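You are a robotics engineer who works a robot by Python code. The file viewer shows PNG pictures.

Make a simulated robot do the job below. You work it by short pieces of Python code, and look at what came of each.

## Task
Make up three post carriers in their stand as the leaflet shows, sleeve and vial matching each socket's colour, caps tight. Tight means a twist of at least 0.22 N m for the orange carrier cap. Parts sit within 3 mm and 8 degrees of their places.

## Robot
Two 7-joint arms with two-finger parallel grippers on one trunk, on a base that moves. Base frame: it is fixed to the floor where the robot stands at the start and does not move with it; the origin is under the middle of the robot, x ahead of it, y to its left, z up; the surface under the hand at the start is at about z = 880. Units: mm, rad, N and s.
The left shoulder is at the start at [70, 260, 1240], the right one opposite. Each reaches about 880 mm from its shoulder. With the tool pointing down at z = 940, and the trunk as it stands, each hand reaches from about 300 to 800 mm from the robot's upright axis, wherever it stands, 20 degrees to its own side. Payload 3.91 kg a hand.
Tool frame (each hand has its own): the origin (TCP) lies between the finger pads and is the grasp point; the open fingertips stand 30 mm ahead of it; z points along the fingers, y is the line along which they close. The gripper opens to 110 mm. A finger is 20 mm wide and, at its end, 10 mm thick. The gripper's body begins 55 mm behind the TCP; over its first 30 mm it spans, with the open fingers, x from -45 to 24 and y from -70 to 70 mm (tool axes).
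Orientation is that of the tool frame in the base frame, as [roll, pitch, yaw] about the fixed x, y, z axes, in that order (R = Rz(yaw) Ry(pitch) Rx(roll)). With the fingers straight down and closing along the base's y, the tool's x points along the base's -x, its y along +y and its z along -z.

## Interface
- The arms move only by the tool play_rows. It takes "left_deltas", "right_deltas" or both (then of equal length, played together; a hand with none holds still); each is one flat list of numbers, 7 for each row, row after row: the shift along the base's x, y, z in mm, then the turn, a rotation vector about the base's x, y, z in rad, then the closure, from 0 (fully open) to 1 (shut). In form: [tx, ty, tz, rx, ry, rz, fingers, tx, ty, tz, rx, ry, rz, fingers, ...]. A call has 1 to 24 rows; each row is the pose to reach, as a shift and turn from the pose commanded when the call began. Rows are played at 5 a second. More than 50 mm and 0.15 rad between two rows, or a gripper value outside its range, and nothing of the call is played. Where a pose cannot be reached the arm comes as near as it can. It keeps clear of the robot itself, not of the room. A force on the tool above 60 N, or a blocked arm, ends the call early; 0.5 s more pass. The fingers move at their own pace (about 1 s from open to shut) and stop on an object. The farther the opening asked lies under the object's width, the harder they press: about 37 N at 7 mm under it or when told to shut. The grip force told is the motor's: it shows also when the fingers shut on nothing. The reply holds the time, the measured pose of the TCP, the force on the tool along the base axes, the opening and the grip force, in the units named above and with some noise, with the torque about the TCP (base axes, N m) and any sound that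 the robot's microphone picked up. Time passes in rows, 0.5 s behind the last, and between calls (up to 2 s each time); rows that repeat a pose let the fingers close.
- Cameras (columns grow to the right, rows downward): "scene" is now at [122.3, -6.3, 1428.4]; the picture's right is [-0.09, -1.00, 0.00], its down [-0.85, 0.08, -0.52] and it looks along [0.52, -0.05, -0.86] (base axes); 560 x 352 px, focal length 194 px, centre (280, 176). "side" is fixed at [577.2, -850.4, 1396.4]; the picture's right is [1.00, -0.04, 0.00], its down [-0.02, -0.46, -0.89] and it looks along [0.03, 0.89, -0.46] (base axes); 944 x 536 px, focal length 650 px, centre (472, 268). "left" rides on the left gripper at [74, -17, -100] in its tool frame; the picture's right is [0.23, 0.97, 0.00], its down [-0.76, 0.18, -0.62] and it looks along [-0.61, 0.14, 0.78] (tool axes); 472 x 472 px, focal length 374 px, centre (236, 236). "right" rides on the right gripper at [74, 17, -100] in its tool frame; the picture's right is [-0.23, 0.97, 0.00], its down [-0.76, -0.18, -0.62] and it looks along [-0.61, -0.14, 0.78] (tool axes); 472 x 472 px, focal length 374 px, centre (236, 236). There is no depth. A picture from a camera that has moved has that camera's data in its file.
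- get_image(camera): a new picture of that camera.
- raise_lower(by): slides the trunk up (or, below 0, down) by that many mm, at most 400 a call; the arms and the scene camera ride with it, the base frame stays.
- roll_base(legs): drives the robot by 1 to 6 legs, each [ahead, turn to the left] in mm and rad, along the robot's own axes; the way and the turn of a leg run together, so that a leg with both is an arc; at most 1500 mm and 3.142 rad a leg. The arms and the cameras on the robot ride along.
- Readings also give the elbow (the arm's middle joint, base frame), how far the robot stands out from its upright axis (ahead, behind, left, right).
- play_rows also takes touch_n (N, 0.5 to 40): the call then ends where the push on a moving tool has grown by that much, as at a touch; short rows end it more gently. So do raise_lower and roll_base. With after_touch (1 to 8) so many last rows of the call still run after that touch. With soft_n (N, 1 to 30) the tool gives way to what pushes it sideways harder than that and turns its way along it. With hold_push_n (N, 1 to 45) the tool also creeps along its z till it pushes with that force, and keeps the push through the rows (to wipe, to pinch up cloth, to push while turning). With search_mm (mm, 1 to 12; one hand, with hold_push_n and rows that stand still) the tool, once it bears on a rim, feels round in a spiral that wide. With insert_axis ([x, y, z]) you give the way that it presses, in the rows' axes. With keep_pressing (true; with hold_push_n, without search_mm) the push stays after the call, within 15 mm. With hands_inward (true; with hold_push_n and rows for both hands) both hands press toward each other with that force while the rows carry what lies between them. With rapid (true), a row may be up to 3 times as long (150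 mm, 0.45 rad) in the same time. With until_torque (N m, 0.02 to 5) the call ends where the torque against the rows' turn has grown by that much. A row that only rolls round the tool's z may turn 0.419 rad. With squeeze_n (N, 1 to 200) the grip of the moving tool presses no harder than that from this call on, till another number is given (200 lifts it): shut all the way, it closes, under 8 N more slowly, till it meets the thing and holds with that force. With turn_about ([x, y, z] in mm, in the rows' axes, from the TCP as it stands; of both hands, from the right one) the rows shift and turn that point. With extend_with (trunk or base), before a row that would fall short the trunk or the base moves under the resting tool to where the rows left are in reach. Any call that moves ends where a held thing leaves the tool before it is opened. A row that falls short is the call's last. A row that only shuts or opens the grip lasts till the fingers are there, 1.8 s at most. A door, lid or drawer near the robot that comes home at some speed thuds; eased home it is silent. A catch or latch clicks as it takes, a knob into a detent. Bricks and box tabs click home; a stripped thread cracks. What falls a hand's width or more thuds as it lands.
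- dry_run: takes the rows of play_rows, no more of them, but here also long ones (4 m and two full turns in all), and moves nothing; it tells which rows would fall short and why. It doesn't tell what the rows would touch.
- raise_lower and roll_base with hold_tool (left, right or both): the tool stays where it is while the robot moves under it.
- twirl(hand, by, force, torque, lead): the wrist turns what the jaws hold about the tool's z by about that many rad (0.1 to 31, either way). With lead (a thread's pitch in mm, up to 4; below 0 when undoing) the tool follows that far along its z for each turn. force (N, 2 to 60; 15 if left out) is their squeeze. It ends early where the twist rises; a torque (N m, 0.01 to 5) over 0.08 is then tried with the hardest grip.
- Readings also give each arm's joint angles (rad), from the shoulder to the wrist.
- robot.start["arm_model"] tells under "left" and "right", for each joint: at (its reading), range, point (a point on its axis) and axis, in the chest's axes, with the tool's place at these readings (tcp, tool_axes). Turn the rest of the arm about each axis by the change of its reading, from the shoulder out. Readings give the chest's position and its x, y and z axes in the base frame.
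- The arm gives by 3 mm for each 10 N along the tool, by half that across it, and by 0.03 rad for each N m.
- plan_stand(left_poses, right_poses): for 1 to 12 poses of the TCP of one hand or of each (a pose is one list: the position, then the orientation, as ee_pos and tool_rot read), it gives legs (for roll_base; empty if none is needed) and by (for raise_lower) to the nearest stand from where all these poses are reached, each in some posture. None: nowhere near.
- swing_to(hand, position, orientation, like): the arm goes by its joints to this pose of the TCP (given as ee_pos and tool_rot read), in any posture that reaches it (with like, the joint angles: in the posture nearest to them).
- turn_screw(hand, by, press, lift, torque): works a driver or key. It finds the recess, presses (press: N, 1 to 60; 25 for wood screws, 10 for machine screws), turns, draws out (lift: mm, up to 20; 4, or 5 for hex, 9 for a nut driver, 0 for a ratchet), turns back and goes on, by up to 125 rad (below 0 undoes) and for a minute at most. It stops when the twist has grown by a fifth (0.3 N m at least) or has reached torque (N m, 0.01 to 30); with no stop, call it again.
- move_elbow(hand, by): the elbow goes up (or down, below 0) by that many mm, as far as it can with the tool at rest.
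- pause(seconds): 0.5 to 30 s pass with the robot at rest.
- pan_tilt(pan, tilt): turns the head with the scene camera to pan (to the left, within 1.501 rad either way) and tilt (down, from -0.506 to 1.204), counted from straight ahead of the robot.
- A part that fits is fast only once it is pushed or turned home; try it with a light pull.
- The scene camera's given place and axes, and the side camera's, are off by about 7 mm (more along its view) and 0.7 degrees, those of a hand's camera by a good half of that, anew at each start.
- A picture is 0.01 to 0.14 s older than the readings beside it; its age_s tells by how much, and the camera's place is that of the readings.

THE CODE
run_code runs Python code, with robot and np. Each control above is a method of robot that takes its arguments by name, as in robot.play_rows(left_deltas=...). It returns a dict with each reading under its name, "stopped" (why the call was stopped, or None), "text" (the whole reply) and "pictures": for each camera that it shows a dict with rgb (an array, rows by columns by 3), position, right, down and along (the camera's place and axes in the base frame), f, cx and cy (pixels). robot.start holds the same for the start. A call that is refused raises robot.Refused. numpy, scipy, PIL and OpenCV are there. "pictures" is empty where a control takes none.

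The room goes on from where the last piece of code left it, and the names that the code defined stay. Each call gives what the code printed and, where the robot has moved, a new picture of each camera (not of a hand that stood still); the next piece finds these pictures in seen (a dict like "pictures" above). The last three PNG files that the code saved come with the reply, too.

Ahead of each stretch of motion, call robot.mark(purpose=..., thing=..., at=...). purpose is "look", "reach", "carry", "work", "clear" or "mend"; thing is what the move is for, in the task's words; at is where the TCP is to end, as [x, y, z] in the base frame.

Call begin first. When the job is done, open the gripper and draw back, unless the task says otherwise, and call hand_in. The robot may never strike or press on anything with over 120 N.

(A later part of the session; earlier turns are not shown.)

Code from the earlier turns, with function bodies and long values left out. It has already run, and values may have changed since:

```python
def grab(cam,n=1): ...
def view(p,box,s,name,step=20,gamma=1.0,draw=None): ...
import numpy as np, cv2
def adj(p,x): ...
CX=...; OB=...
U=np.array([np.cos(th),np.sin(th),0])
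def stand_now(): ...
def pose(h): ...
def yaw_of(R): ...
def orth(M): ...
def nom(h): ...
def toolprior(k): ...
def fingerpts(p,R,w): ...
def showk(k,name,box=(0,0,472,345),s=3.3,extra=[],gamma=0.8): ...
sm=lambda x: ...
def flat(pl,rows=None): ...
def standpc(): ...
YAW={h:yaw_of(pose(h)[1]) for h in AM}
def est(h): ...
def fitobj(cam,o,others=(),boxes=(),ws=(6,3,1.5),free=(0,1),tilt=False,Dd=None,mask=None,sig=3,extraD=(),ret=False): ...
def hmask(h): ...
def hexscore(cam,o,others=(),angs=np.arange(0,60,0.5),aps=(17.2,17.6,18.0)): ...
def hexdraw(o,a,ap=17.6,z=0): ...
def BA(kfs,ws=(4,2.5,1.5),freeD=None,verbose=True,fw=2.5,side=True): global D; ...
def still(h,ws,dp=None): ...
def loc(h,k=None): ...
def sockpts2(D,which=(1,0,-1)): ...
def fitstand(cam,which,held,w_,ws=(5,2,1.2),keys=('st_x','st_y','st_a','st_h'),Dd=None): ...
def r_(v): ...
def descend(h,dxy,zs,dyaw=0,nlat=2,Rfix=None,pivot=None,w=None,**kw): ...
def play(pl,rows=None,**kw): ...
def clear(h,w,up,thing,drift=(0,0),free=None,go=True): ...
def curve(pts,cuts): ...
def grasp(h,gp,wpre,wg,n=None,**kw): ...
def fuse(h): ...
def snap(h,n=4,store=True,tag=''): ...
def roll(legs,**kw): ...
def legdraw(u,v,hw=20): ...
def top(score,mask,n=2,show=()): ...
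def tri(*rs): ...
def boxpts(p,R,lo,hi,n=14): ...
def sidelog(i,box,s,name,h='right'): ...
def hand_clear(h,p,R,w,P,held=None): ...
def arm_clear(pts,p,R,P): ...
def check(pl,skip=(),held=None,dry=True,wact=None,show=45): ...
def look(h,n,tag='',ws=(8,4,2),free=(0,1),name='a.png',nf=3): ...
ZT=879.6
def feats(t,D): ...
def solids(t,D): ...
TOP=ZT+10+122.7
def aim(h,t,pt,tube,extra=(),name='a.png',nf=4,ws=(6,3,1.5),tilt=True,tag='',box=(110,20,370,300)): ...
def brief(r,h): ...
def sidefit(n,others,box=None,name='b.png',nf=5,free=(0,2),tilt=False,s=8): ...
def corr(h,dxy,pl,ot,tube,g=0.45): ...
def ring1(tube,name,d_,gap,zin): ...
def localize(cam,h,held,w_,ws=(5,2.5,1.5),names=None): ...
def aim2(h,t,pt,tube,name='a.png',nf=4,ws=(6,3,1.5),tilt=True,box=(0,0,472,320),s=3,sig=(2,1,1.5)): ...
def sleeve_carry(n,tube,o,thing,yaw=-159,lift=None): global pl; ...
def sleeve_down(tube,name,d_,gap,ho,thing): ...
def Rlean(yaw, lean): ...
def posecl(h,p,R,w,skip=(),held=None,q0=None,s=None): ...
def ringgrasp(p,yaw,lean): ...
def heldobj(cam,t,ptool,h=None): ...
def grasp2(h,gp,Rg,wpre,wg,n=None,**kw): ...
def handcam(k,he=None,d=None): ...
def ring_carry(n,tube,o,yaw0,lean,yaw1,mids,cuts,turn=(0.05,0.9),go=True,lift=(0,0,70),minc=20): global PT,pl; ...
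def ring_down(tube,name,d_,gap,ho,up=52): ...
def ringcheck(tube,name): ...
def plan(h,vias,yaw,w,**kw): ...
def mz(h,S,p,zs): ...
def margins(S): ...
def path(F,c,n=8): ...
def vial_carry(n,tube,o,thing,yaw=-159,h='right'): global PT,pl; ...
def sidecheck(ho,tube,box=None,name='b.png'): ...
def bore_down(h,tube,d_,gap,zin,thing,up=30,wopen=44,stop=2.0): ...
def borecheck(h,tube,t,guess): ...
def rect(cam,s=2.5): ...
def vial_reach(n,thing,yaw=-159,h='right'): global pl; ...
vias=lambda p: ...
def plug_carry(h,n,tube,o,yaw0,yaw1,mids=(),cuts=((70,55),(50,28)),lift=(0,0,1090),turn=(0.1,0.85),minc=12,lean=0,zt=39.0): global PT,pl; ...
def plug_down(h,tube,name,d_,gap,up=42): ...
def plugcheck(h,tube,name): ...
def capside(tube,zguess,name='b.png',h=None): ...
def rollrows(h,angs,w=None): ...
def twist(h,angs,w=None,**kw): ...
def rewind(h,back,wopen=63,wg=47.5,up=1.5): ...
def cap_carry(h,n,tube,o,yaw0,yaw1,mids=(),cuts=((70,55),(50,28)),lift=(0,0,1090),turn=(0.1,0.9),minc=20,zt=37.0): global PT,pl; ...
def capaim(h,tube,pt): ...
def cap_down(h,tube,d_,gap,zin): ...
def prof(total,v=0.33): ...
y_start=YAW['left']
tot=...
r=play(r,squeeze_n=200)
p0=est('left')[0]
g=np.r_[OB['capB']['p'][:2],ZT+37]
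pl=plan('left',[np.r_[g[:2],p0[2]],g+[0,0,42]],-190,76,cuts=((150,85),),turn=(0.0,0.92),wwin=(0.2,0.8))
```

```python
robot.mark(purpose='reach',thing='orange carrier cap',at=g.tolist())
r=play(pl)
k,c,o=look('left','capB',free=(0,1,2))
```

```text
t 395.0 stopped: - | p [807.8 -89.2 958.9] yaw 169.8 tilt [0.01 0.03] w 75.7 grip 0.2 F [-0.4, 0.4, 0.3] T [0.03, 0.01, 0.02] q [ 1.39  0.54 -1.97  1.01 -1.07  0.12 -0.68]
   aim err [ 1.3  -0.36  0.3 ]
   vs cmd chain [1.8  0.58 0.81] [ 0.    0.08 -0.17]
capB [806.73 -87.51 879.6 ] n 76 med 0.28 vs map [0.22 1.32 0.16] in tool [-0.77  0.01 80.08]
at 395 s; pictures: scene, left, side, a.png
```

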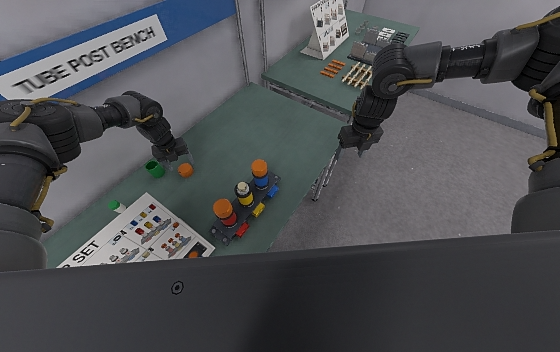

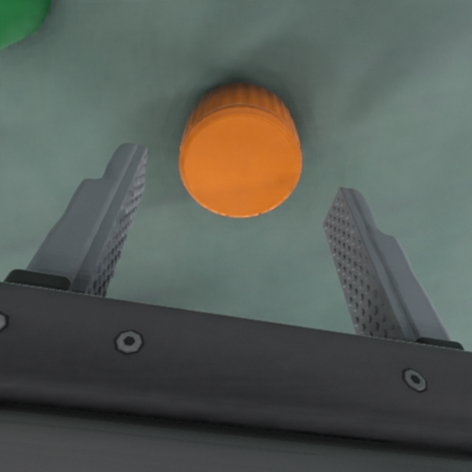

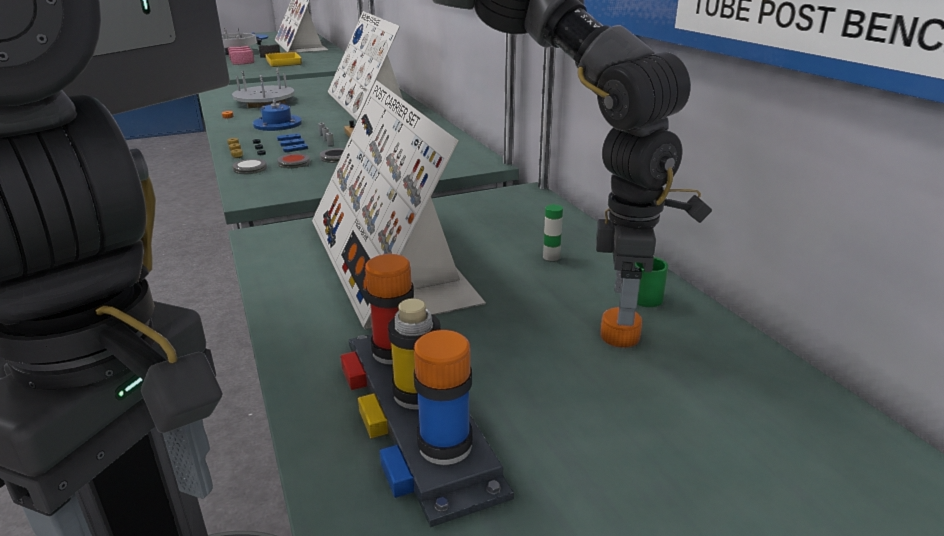

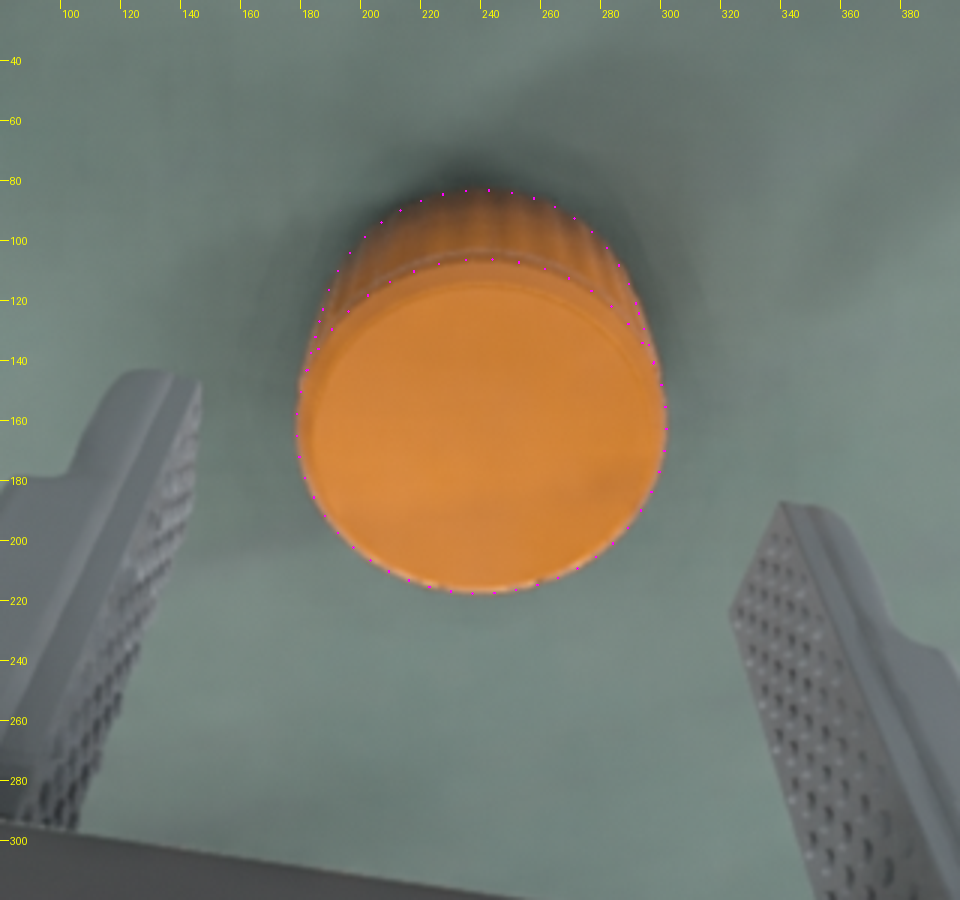

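```python
_localize=localize
def localize(c,h,occ,w,*a,**kw): return _localize(c,h,list(occ)+[OB[n] for n in OB if n[0] in 'CP'],w,*a,**kw)
res=cap_carry('left','capB','tY',o,-190,-63,cuts=((100,120),(60,28)),lift=(0,0,1100),turn=(0.03,0.93)); print(res and res[:2])
if res: dxy,gap,ho=capaim('left','tY',[0,0,36.5])
```

```text
rows 20 L 481 jmargin 0.25 q7 -0.72..2.74 n 48 | clear {'ringY2': (36, 'held', 47), 'CB': (40, 'held', 47), 'CR': (41, 'held', 47), 'slG': (41, 'body', 0)}
t 396.9 stopped: - | p [805.2 -90.  917.2] yaw 170.3 tilt [ 0.26 -0.19] w 52.7 grip 28.8 F [-0.5, -0.1, -0.6] T [0.05, 0.04, -0.02] q [ 1.31  0.48 -1.99  0.89 -1.    0.13 -0.71]
   aim err [-1.53 -2.49  0.6 ]
   vs cmd chain [ 0.02 -0.32  2.18] [-0.24 -0.15  0.14]
rows 20 L 480 jmargin 0.25 q7 -0.71..2.74 n 47 | clear {'PY': (9, 'held', 46), 'tY': (22, 'held', 46), 'ringY2': (36, 'held', 46), 'CB': (40, 'held', 46), 'CR': (41, 'held', 46), 'slG': (42, 'body', 0)}
every row is in reach
t 401.4 stopped: - | p [ 527.8 -235.7 1069.5] yaw -63.1 tilt [-0.36 -0.25] w 52.7 grip 28.7 F [-1.0, 0.2, -0.4] T [-0.01, 0.0, 0.01] q [ 1.66  0.24 -1.96  1.96 -1.19 -0.06  2.7 ]
   aim err [ 1.46 -0.36 -0.8 ]
   vs cmd chain [2.23 0.49 0.71] [-0.02  0.2   0.05]
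held in tool [ 0.32  0.11 36.4 ] axis [0.45 0.44] n 57 med 0.34 | loc [-1.24 -0.43  0.72] [ 0.04 -0.01 -0.  ] n 132 med 0.25
dxy [ 0.77 -0.1 ] gap 20.7
transient [-0.47 -0.11] -> correction [ 0.56 -0.15]
(array([ 0.56, -0.15]), np.float64(20.70624312349709))
held [ 0.42  0.1  36.32] n 47 med 0.44 dxy [ 0.82 -0.2 ] gap 20.7 loc [-1.24 -0.41  0.67] 0.25598550241056606
side dx 0.87 gap 20.3
at 401 s; pictures: scene, left, side, a.png
```

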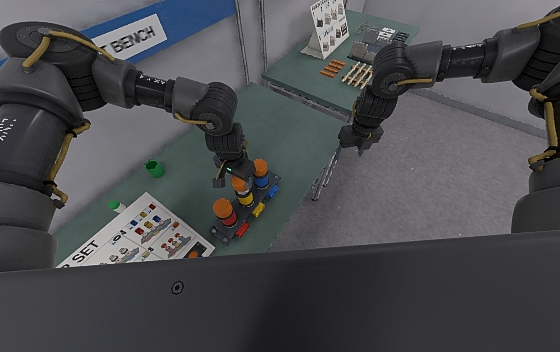

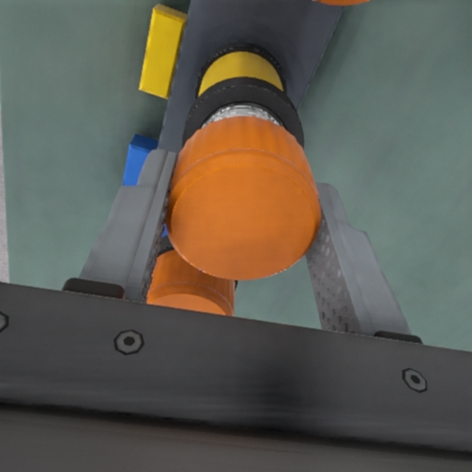

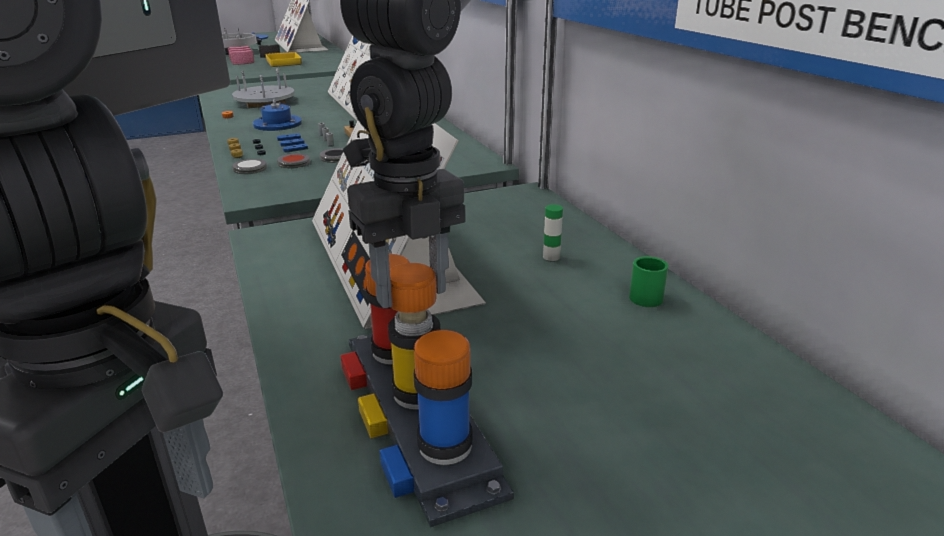

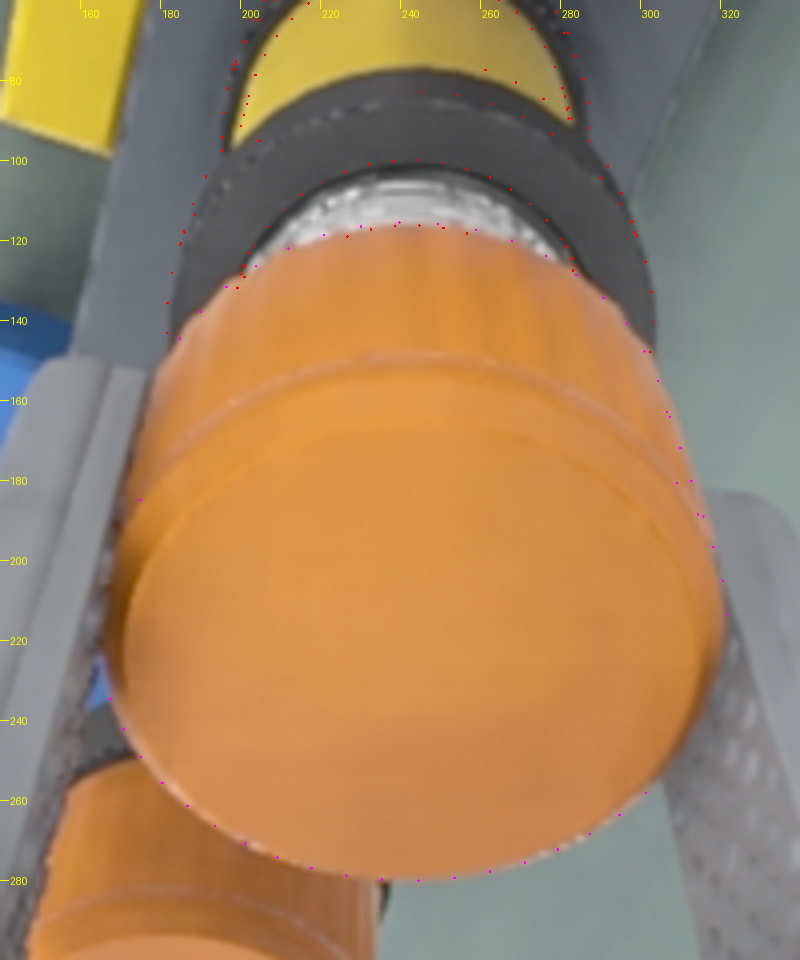

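```python
dz=cap_down('left','tY',np.array([0.7,-0.2]),20.6,36.3)
capside('tY',TOP-6)
print(robot.dry_run(left_deltas=rollrows('left',prof(5.35)))['text'])
```

```text
t 403.8 stopped: stopped in row 9 (left hand): the force on the tool changed by as much as was asked; the comman | p [ 526.9 -236.1 1043.8] yaw -63.1 tilt [-0.26 -0.2 ] w 52.7 grip 28.5 F [0.1, -0.5, 0.2] T [0.05, -0.05, 0.02] q [ 1.6   0.23 -1.99  1.92 -1.17 -0.1   2.66]
   aim err [-0.89 -0.77  6.36]
went 25.3; cap bottom vs rim -4.7 / -5.3
["left joints allow a turn about the tool's z of: [5.76, -0.349]"]
[(18, 'CB', np.float64(1.4)), (20, 'CR', np.float64(1.4)), (23, 'ringB2', np.float64(1.4)), (25, 'ringR2', np.float64(1.4))]
side: cap dx 0.5 bottom vs rim -5.2 n 52 tilt [-0.35 -0.95]
every row is in reach
at 404 s; pictures: scene, left, side, b.png
```

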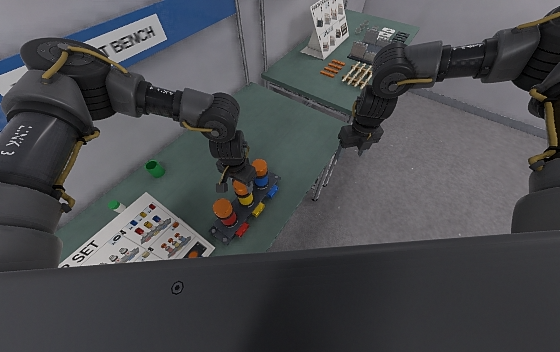

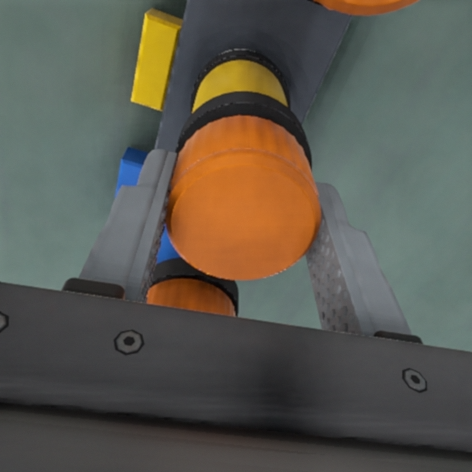

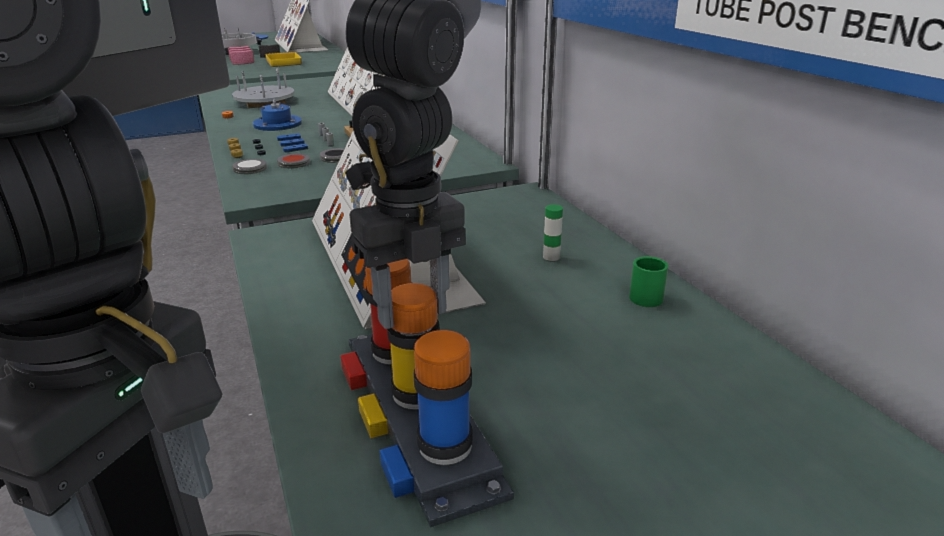

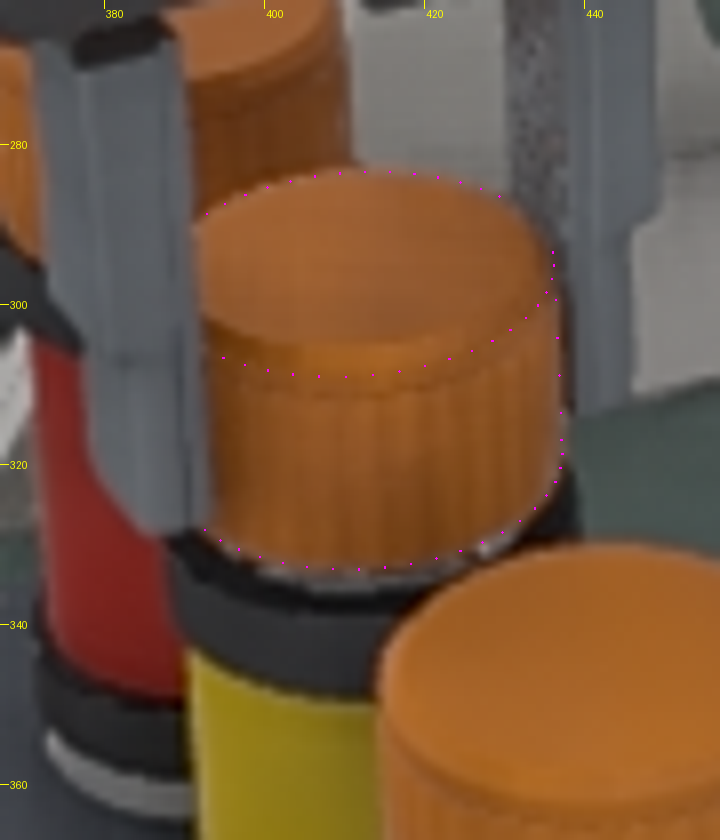

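```python
robot.mark(purpose='work',thing='orange carrier cap',at=(pose('left')[0]-[0,0,6]).tolist())
y_start=YAW['left']; tot=0
r=twist('left',prof(5.35),hold_push_n=5,until_torque=0.15,squeeze_n=13); tot+=np.radians(y_start-YAW['left'])
a=capside('tY',TOP-9,name='a.png')
if not r['stopped'] and a['p'][2]<TOP-7:
    r=rewind('left',5.0,up=1.5)
    if not r['stopped'] and 51<r['left_width']<55:
        y_=YAW['left']; r=twist('left',prof(5.0),hold_push_n=4,until_torque=0.15); tot+=np.radians(y_-YAW['left'])
        a=capside('tY',TOP-11.5)
print(tot)
```

```text
t 408.1 stopped: - | p [ 527.5 -233.9 1039.8] yaw -9.8 tilt [-0.03 -0.15] w 53.4 grip 15.5 F [0.5, 0.9, 4.0] T [0.03, 0.02, 0.0] q [ 1.81  0.09 -2.34  1.95 -0.78 -0.02 -2.6 ]
turned 5.352 rad, dz -4.0
left joints allow a turn about the tool's z of: [0.349, -5.76]
stops so far: 3
side: cap dx -0.1 bottom vs rim -8.0 n 53 tilt [-0.19 -5.85]
t 413.5 stopped: - | p [ 527.2 -234.4 1038.8] yaw -82.9 tilt [-0.07  0.4 ] w 53.6 grip 11.1 F [-0.3, 1.3, 0.2] T [-0.01, 0.0, 0.0] q [ 1.55  0.24 -1.91  1.9  -1.25 -0.13  2.3 ]
["left joints allow a turn about the tool's z of: [5.411, -0.698]"]
t 417.6 stopped: - | p [ 528.1 -234.2 1037.3] yaw -9.9 tilt [ 0.39 -0.09] w 53.6 grip 10.1 F [-0.2, -1.4, 4.1] T [-0.04, -0.01, 0.08] q [ 1.75  0.13 -2.25  1.94 -0.9  -0.05 -2.62]
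turned 5.009 rad, dz -1.5
left joints allow a turn about the tool's z of: [0.349, -5.76]
stops so far: 3
side: cap dx 0.6 bottom vs rim -10.7 n 53 tilt [-0.35 -0.07]
10.361370614359176
at 418 s; pictures: scene, left, side, a.png, b.png
```

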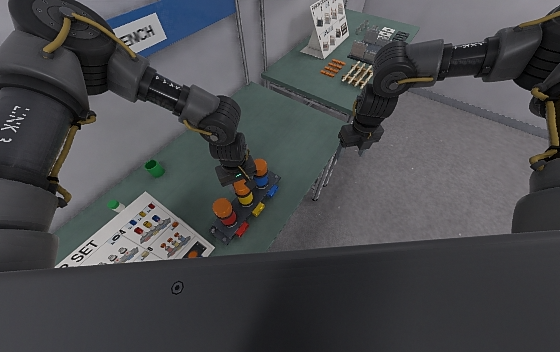

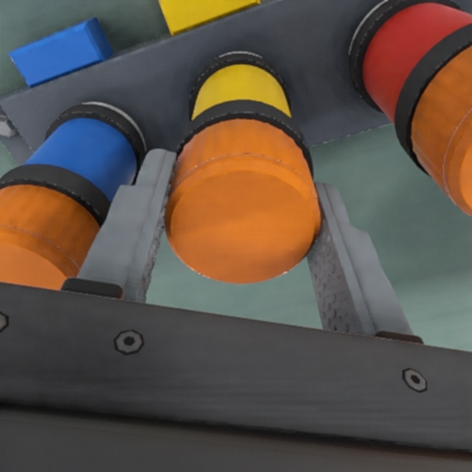

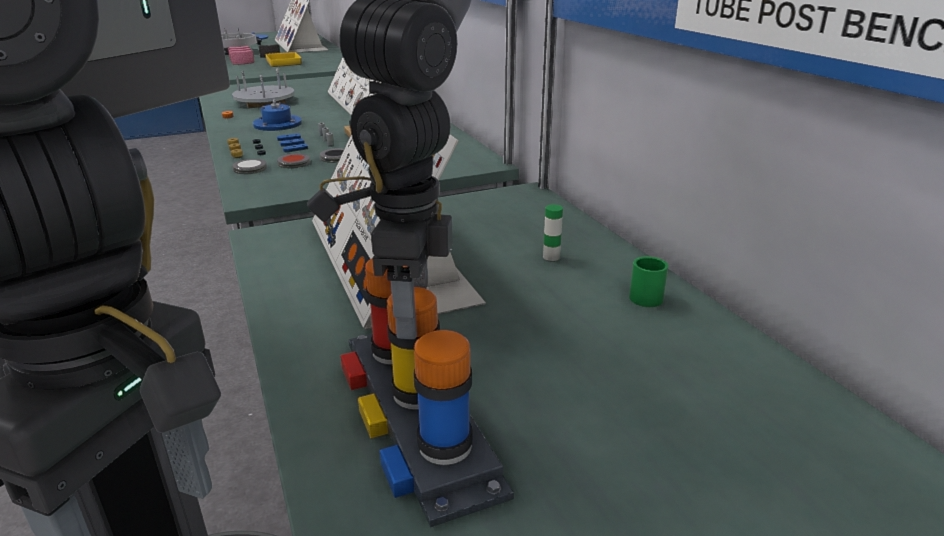

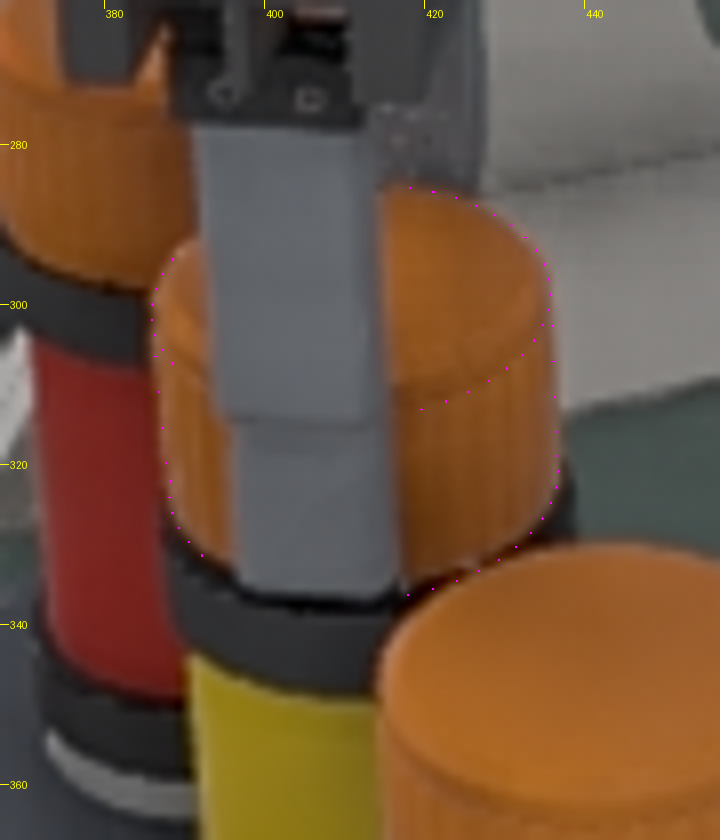

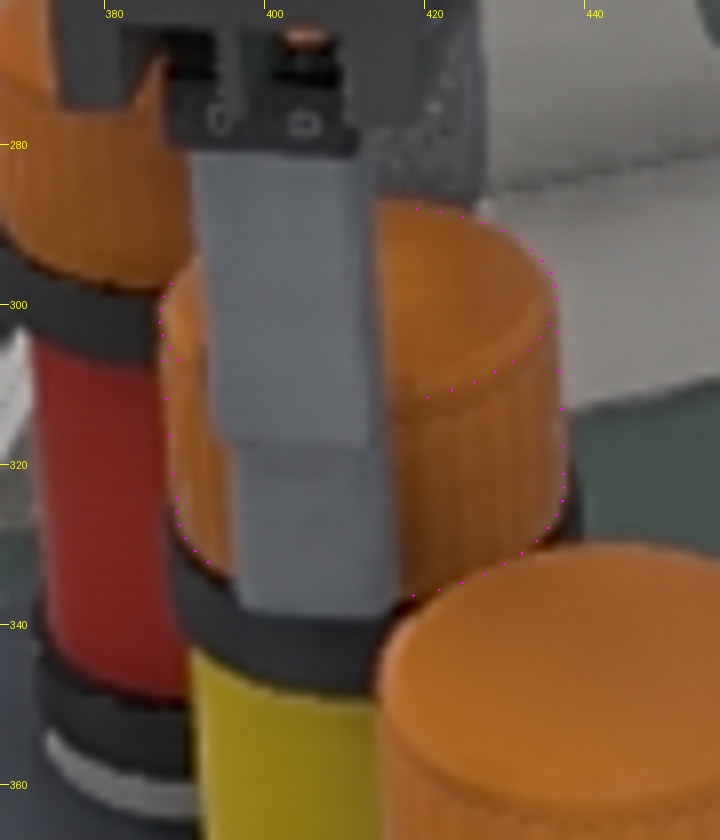

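```python
r=rewind('left',3.1,up=1.5)
if not r['stopped'] and 51<r['left_width']<55:
    angs=np.cumsum([0.1,0.22,0.32,0.32,0.32,0.32,0.24,0.14]+[0.065]*16)
    y_=YAW['left']; r=twist('left',angs,hold_push_n=4,until_torque=0.33,squeeze_n=17); tot+=np.radians(y_-YAW['left']); print(tot)
    a=capside('tY',TOP-12)
```

```text
t 421.4 stopped: - | p [ 528.6 -234.6 1037. ] yaw 168.1 tilt [ 0.5  -0.67] w 53.5 grip 10.6 F [0.2, -0.1, 0.4] T [0.02, 0.05, -0.04] q [ 1.58  0.23 -1.96  1.92 -1.2  -0.14  0.41]
["left joints allow a turn about the tool's z of: [3.491, -2.618]"]
t 425.1 stopped: stopped in row 16 (left hand): the torque grew by the amount asked; the commanded pose is now t | p [ 526.6 -235.6 1034.7] yaw 31.8 tilt [ 0.14 -0.22] w 53.1 grip 18.1 F [0.1, 1.2, 0.2] T [0.06, 0.09, -0.02] q [ 1.67  0.18 -2.12  1.93 -1.04 -0.09 -1.93]
turned 2.380 rad, dz -2.3
left joints allow a turn about the tool's z of: [1.047, -4.887]
stops so far: 3
stopped in row 16 (left hand): the torque grew by the amount asked; the commanded pose is now the measured one
12.741370614359177
side: cap dx 0.4 bottom vs rim -11.8 n 37 tilt [-0.05  0.11]
at 425 s; pictures: scene, left, side, b.png
```

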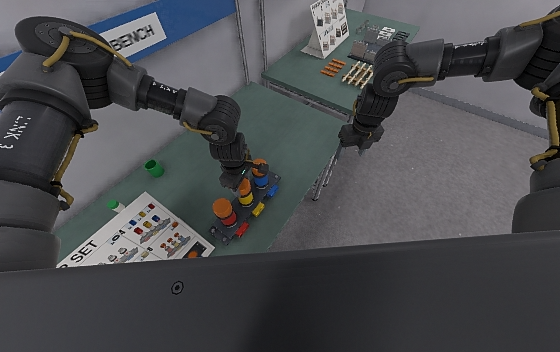

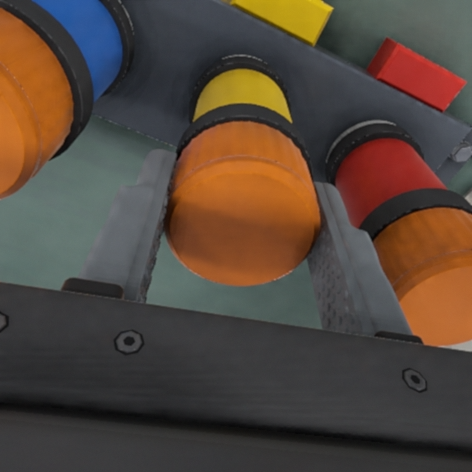

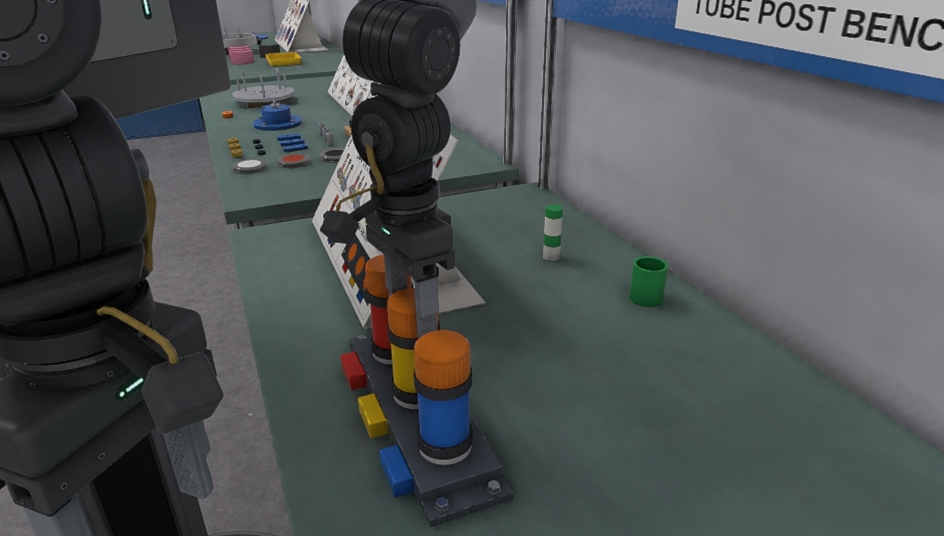

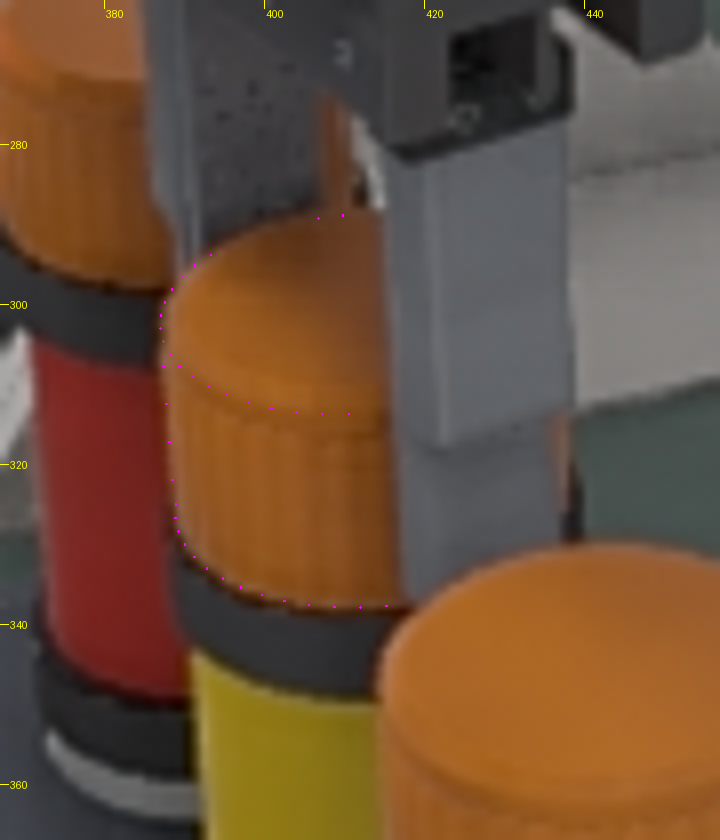

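```python
OB['CY']=dict(t='cap',p=np.r_[OB['tY']['p'][:2],TOP-12],dz=TOP-12-ZT)
fuse('left'); p0,R0=est('left'); end=p0+[0,0,135]+U*35
pl=plan('left',[p0+[0,0,100],end],YAW['left'],70,cuts=((45,45),),w0=70,Rend=R0,acc=13)
if check(pl)>3:
    pl['rows']=[(p0,R0,70)]+pl['rows']
    robot.mark(purpose='clear',thing='orange carrier cap',at=end.tolist())
    r=play(pl,squeeze_n=200)
    for t in('tR','tY','tB'): capside(t,TOP-12)
    sd=adj(grab('side',8),CX['side']); view(sd,(330,235,530,535),4,'b.png',gamma=0.75)
    for n in('vG','slG'):
        o_=fitobj(sd,OB[n],free=(0,1),ws=(3,2,1.5),tilt=False); print(n,o_['p']-OB[n]['p'],o_['rms'])
```

```text
rows 9 L 145 jmargin 0.40 q7 -1.93..-1.86 n 14 | clear {'CY': (8, 'fing', 2), 'ringY2': (9, 'fing', 0), 'tY': (15, 'fing', 0), 'CB': (15, 'fing', 0), 'CR': (16, 'fing', 0), 'PY': (20, 'fing', 0), 'ringB2': (20, 'fing', 0), 'ringR2': (21, 'fing', 0), 'SY': (23, 'fing', 0), 'PB': (28, 'fing', 0), 'tB': (28, 'fing', 0), 'PR': (28, 'fing', 0), 'tR': (29, 'fing', 0), 'SB': (31, 'fing', 0), 'SR': (31, 'fing', 0)}
every row is in reach
t 427.7 stopped: - | p [ 558.7 -222.  1170. ] yaw 32.2 tilt [ 0.09 -0.25] w 70.2 grip 0.0 F [-0.5, -0.4, 0.1] T [-0.03, -0.01, -0.03] q [ 1.96  0.3  -2.    2.02 -1.13  0.19 -1.93]
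   aim err [-1.66  0.06 -0.13]
side: cap dx -0.1 bottom vs rim -11.8 n 72 tilt [ 0.05 -0.61]
side: cap dx 0.7 bottom vs rim -11.2 n 82 tilt [-0.08 -0.7 ]
side: cap dx 0.4 bottom vs rim -11.8 n 81 tilt [ 0.2 -0.6]
vG [0.05 1.46 0.  ] 0.20763287420491233
slG [0.27 1.02 0.  ] 0.25680696281385496
at 428 s; pictures: scene, left, side, b.png
```

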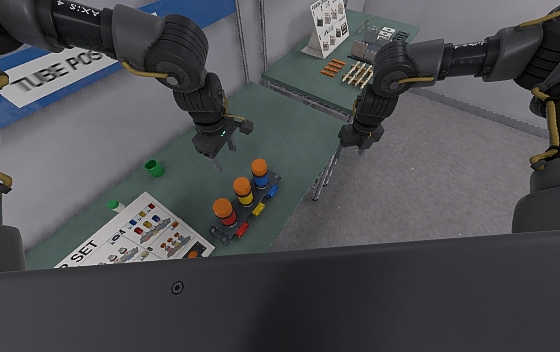

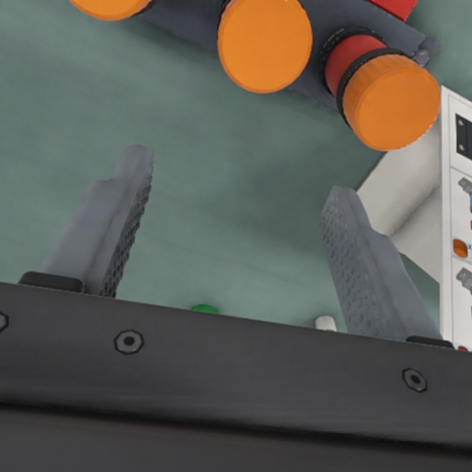

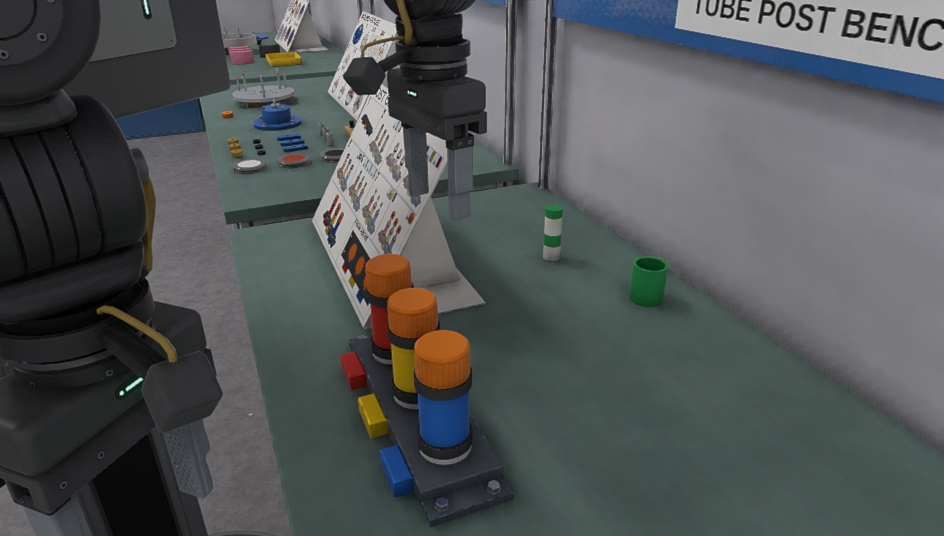

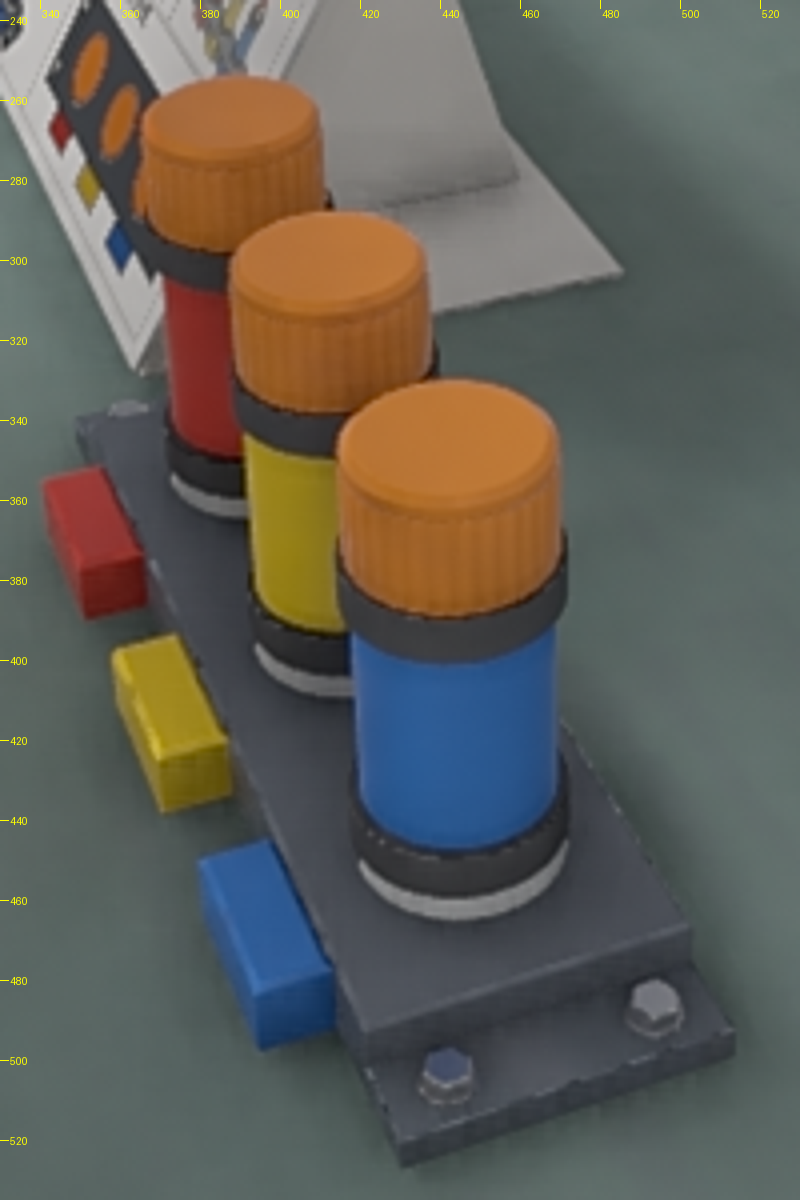

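Request:
hand_in()

```text
Handed in.
```

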